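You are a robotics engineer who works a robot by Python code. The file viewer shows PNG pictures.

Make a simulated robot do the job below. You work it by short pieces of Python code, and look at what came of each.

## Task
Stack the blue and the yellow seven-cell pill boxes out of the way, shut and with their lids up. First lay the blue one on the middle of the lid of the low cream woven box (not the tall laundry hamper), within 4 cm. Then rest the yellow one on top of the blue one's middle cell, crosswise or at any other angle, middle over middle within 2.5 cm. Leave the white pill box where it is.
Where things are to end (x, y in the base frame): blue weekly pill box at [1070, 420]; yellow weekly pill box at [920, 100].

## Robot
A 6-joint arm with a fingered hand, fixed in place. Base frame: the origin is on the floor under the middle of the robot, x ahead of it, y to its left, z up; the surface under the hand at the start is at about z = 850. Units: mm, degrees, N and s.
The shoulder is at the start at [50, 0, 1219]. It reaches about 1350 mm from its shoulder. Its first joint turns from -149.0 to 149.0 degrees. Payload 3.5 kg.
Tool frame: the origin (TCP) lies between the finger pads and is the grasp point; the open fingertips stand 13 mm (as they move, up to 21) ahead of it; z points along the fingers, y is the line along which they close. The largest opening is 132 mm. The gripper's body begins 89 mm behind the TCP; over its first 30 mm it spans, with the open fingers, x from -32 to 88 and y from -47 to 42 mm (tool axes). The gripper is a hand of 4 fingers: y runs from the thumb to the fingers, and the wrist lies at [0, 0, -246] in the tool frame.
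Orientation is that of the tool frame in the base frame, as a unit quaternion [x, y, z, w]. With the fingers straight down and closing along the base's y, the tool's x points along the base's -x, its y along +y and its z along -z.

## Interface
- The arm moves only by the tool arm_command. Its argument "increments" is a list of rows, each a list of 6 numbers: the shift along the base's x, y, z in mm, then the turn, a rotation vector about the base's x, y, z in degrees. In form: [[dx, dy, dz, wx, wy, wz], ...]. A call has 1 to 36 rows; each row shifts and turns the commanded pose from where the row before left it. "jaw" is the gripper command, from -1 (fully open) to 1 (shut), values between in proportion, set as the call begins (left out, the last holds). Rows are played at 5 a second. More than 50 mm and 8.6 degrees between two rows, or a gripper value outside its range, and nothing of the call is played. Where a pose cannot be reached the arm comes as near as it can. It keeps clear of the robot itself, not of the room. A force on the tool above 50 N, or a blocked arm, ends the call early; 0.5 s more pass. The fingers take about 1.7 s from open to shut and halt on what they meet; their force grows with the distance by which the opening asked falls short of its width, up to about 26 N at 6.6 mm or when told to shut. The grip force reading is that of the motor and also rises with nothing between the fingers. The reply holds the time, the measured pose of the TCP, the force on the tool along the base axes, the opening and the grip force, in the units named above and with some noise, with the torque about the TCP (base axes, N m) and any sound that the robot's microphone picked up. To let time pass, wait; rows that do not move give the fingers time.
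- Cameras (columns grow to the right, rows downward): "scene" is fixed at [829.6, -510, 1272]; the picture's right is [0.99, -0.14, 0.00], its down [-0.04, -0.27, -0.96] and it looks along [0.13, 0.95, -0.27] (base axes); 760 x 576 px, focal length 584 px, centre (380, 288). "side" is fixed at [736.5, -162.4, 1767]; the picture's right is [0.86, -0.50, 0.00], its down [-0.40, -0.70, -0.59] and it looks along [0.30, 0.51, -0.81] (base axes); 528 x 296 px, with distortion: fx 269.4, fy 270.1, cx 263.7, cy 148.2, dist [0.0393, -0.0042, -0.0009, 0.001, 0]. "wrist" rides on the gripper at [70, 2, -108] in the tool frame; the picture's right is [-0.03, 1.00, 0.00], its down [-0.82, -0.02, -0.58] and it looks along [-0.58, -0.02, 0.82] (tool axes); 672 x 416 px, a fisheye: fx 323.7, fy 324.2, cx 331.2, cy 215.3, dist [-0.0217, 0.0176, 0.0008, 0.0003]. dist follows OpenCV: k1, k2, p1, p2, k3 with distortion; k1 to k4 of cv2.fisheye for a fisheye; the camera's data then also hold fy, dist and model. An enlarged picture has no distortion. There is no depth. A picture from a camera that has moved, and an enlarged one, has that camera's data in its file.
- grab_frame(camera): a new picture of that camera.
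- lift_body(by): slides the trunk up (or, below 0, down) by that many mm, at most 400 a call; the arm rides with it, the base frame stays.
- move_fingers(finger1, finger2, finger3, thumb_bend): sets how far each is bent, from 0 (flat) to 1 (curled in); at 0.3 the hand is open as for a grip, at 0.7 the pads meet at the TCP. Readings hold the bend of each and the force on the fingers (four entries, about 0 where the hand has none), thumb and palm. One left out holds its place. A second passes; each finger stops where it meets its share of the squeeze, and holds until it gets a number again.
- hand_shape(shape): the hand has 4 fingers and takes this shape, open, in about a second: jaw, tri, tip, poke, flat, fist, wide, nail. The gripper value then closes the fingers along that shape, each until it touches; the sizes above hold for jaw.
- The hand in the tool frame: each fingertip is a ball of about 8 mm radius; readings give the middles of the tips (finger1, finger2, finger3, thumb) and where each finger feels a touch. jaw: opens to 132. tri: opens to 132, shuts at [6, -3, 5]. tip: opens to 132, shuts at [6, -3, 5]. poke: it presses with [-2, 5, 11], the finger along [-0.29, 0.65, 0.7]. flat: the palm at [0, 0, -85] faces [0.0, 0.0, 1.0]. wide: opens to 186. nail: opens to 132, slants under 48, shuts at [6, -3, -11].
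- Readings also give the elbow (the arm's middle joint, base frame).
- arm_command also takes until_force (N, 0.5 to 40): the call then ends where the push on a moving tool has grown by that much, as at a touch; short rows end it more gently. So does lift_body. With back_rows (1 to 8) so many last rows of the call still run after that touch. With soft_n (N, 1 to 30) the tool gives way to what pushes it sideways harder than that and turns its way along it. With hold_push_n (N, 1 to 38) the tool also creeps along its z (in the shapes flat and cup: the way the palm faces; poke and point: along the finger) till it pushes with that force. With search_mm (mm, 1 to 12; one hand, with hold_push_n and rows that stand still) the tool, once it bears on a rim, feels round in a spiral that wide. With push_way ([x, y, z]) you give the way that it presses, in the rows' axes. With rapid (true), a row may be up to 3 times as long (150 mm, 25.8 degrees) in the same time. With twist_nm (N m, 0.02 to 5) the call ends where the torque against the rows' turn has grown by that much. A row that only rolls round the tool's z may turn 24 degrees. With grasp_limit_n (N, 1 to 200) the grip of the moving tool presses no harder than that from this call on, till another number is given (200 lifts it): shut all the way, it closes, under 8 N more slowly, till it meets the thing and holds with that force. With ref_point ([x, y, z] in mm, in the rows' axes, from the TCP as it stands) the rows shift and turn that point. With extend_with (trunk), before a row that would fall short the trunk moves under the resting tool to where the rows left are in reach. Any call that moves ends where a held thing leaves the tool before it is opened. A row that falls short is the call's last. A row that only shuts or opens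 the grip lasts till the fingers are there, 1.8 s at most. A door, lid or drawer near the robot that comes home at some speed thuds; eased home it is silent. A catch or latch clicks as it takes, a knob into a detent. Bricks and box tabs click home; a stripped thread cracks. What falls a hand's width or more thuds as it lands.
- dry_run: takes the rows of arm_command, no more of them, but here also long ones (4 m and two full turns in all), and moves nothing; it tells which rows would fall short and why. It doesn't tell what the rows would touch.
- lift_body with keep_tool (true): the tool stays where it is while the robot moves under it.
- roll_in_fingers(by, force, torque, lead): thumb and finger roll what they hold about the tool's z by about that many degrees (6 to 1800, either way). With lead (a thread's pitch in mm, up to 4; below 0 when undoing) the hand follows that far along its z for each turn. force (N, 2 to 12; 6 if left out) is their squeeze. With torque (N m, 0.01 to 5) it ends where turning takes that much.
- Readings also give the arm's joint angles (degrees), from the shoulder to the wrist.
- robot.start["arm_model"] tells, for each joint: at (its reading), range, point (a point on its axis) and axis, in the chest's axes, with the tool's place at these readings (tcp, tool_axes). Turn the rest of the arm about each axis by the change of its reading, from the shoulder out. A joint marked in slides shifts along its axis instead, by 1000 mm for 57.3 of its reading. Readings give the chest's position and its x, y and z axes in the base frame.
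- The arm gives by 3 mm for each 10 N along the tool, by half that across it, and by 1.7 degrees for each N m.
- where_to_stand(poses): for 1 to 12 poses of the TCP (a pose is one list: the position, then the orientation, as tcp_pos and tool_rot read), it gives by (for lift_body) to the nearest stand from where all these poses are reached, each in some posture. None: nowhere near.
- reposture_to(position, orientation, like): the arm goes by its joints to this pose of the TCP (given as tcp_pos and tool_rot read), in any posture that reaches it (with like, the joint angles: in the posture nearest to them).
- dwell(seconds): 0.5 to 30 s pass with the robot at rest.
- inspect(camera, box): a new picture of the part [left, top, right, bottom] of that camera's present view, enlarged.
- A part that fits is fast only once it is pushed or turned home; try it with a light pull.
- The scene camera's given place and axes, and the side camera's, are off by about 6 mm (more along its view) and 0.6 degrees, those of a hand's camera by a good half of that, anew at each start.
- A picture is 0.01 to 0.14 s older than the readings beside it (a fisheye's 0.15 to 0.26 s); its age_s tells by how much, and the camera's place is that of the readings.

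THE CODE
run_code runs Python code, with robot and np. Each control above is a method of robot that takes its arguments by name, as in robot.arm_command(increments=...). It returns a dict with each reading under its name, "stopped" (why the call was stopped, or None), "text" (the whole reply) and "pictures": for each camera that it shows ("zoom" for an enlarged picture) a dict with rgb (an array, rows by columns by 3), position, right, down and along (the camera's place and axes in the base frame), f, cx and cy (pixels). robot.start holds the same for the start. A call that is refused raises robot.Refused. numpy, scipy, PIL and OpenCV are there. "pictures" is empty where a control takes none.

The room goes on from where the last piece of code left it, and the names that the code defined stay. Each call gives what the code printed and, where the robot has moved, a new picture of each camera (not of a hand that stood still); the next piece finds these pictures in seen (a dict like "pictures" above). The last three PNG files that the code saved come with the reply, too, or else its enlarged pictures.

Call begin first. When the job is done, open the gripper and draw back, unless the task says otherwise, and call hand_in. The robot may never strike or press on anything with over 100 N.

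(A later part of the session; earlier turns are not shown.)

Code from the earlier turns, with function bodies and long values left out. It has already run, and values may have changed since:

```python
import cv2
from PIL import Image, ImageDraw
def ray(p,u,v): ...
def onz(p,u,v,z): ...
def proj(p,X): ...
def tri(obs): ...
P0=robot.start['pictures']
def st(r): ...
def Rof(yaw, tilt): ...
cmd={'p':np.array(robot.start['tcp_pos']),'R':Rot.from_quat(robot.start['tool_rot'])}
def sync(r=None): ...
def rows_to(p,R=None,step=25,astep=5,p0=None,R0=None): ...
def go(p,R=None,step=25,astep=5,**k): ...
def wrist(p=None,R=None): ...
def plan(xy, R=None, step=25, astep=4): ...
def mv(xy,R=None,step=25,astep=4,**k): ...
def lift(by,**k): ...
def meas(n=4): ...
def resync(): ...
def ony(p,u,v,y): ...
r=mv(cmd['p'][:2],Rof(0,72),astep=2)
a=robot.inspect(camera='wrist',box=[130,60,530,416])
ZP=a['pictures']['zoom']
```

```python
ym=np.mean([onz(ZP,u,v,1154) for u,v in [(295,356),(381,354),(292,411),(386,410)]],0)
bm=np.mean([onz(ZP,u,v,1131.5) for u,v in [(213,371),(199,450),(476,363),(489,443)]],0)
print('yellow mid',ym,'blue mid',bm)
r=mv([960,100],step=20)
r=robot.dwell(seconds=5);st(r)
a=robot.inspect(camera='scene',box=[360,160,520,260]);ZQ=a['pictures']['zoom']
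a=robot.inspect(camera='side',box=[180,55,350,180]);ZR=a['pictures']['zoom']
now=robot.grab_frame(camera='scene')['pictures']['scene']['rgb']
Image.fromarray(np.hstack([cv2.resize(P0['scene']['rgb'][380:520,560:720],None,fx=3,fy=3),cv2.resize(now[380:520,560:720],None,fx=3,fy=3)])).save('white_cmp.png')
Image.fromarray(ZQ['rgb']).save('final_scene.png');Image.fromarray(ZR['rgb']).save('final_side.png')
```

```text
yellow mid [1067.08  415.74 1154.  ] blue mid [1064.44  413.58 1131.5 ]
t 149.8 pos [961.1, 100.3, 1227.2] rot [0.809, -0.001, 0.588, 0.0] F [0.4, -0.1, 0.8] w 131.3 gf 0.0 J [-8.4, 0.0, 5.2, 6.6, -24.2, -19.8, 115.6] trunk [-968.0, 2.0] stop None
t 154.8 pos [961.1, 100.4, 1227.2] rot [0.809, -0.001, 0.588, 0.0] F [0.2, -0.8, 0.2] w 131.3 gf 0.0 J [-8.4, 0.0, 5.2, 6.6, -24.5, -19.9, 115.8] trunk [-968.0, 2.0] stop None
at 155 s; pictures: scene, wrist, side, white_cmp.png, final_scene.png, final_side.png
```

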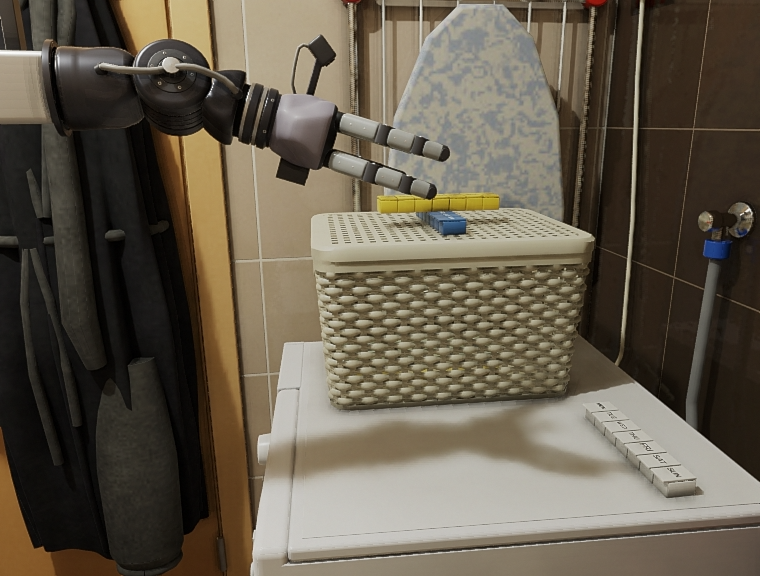

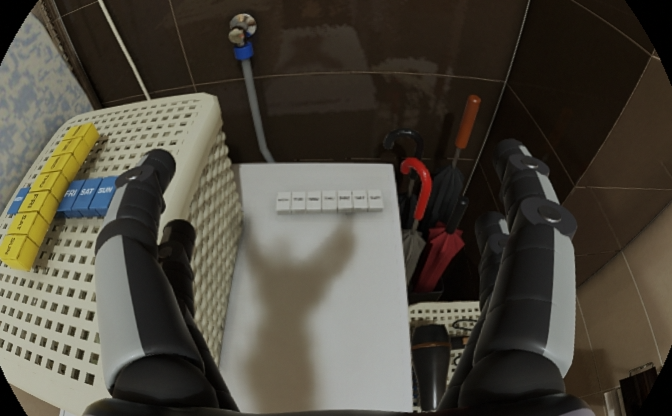

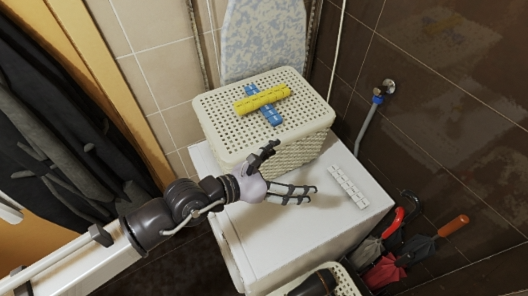

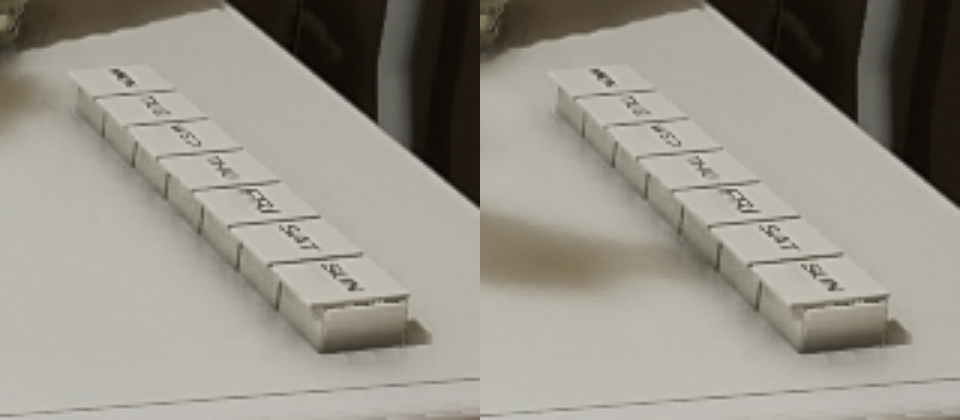

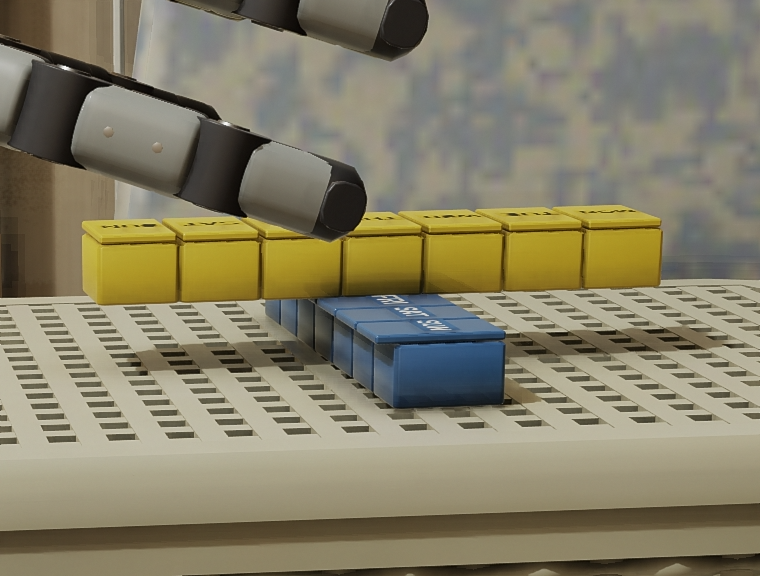

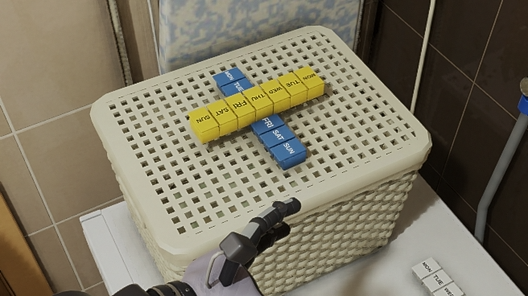

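Request:
hand_in()

```text
Handed in.
```

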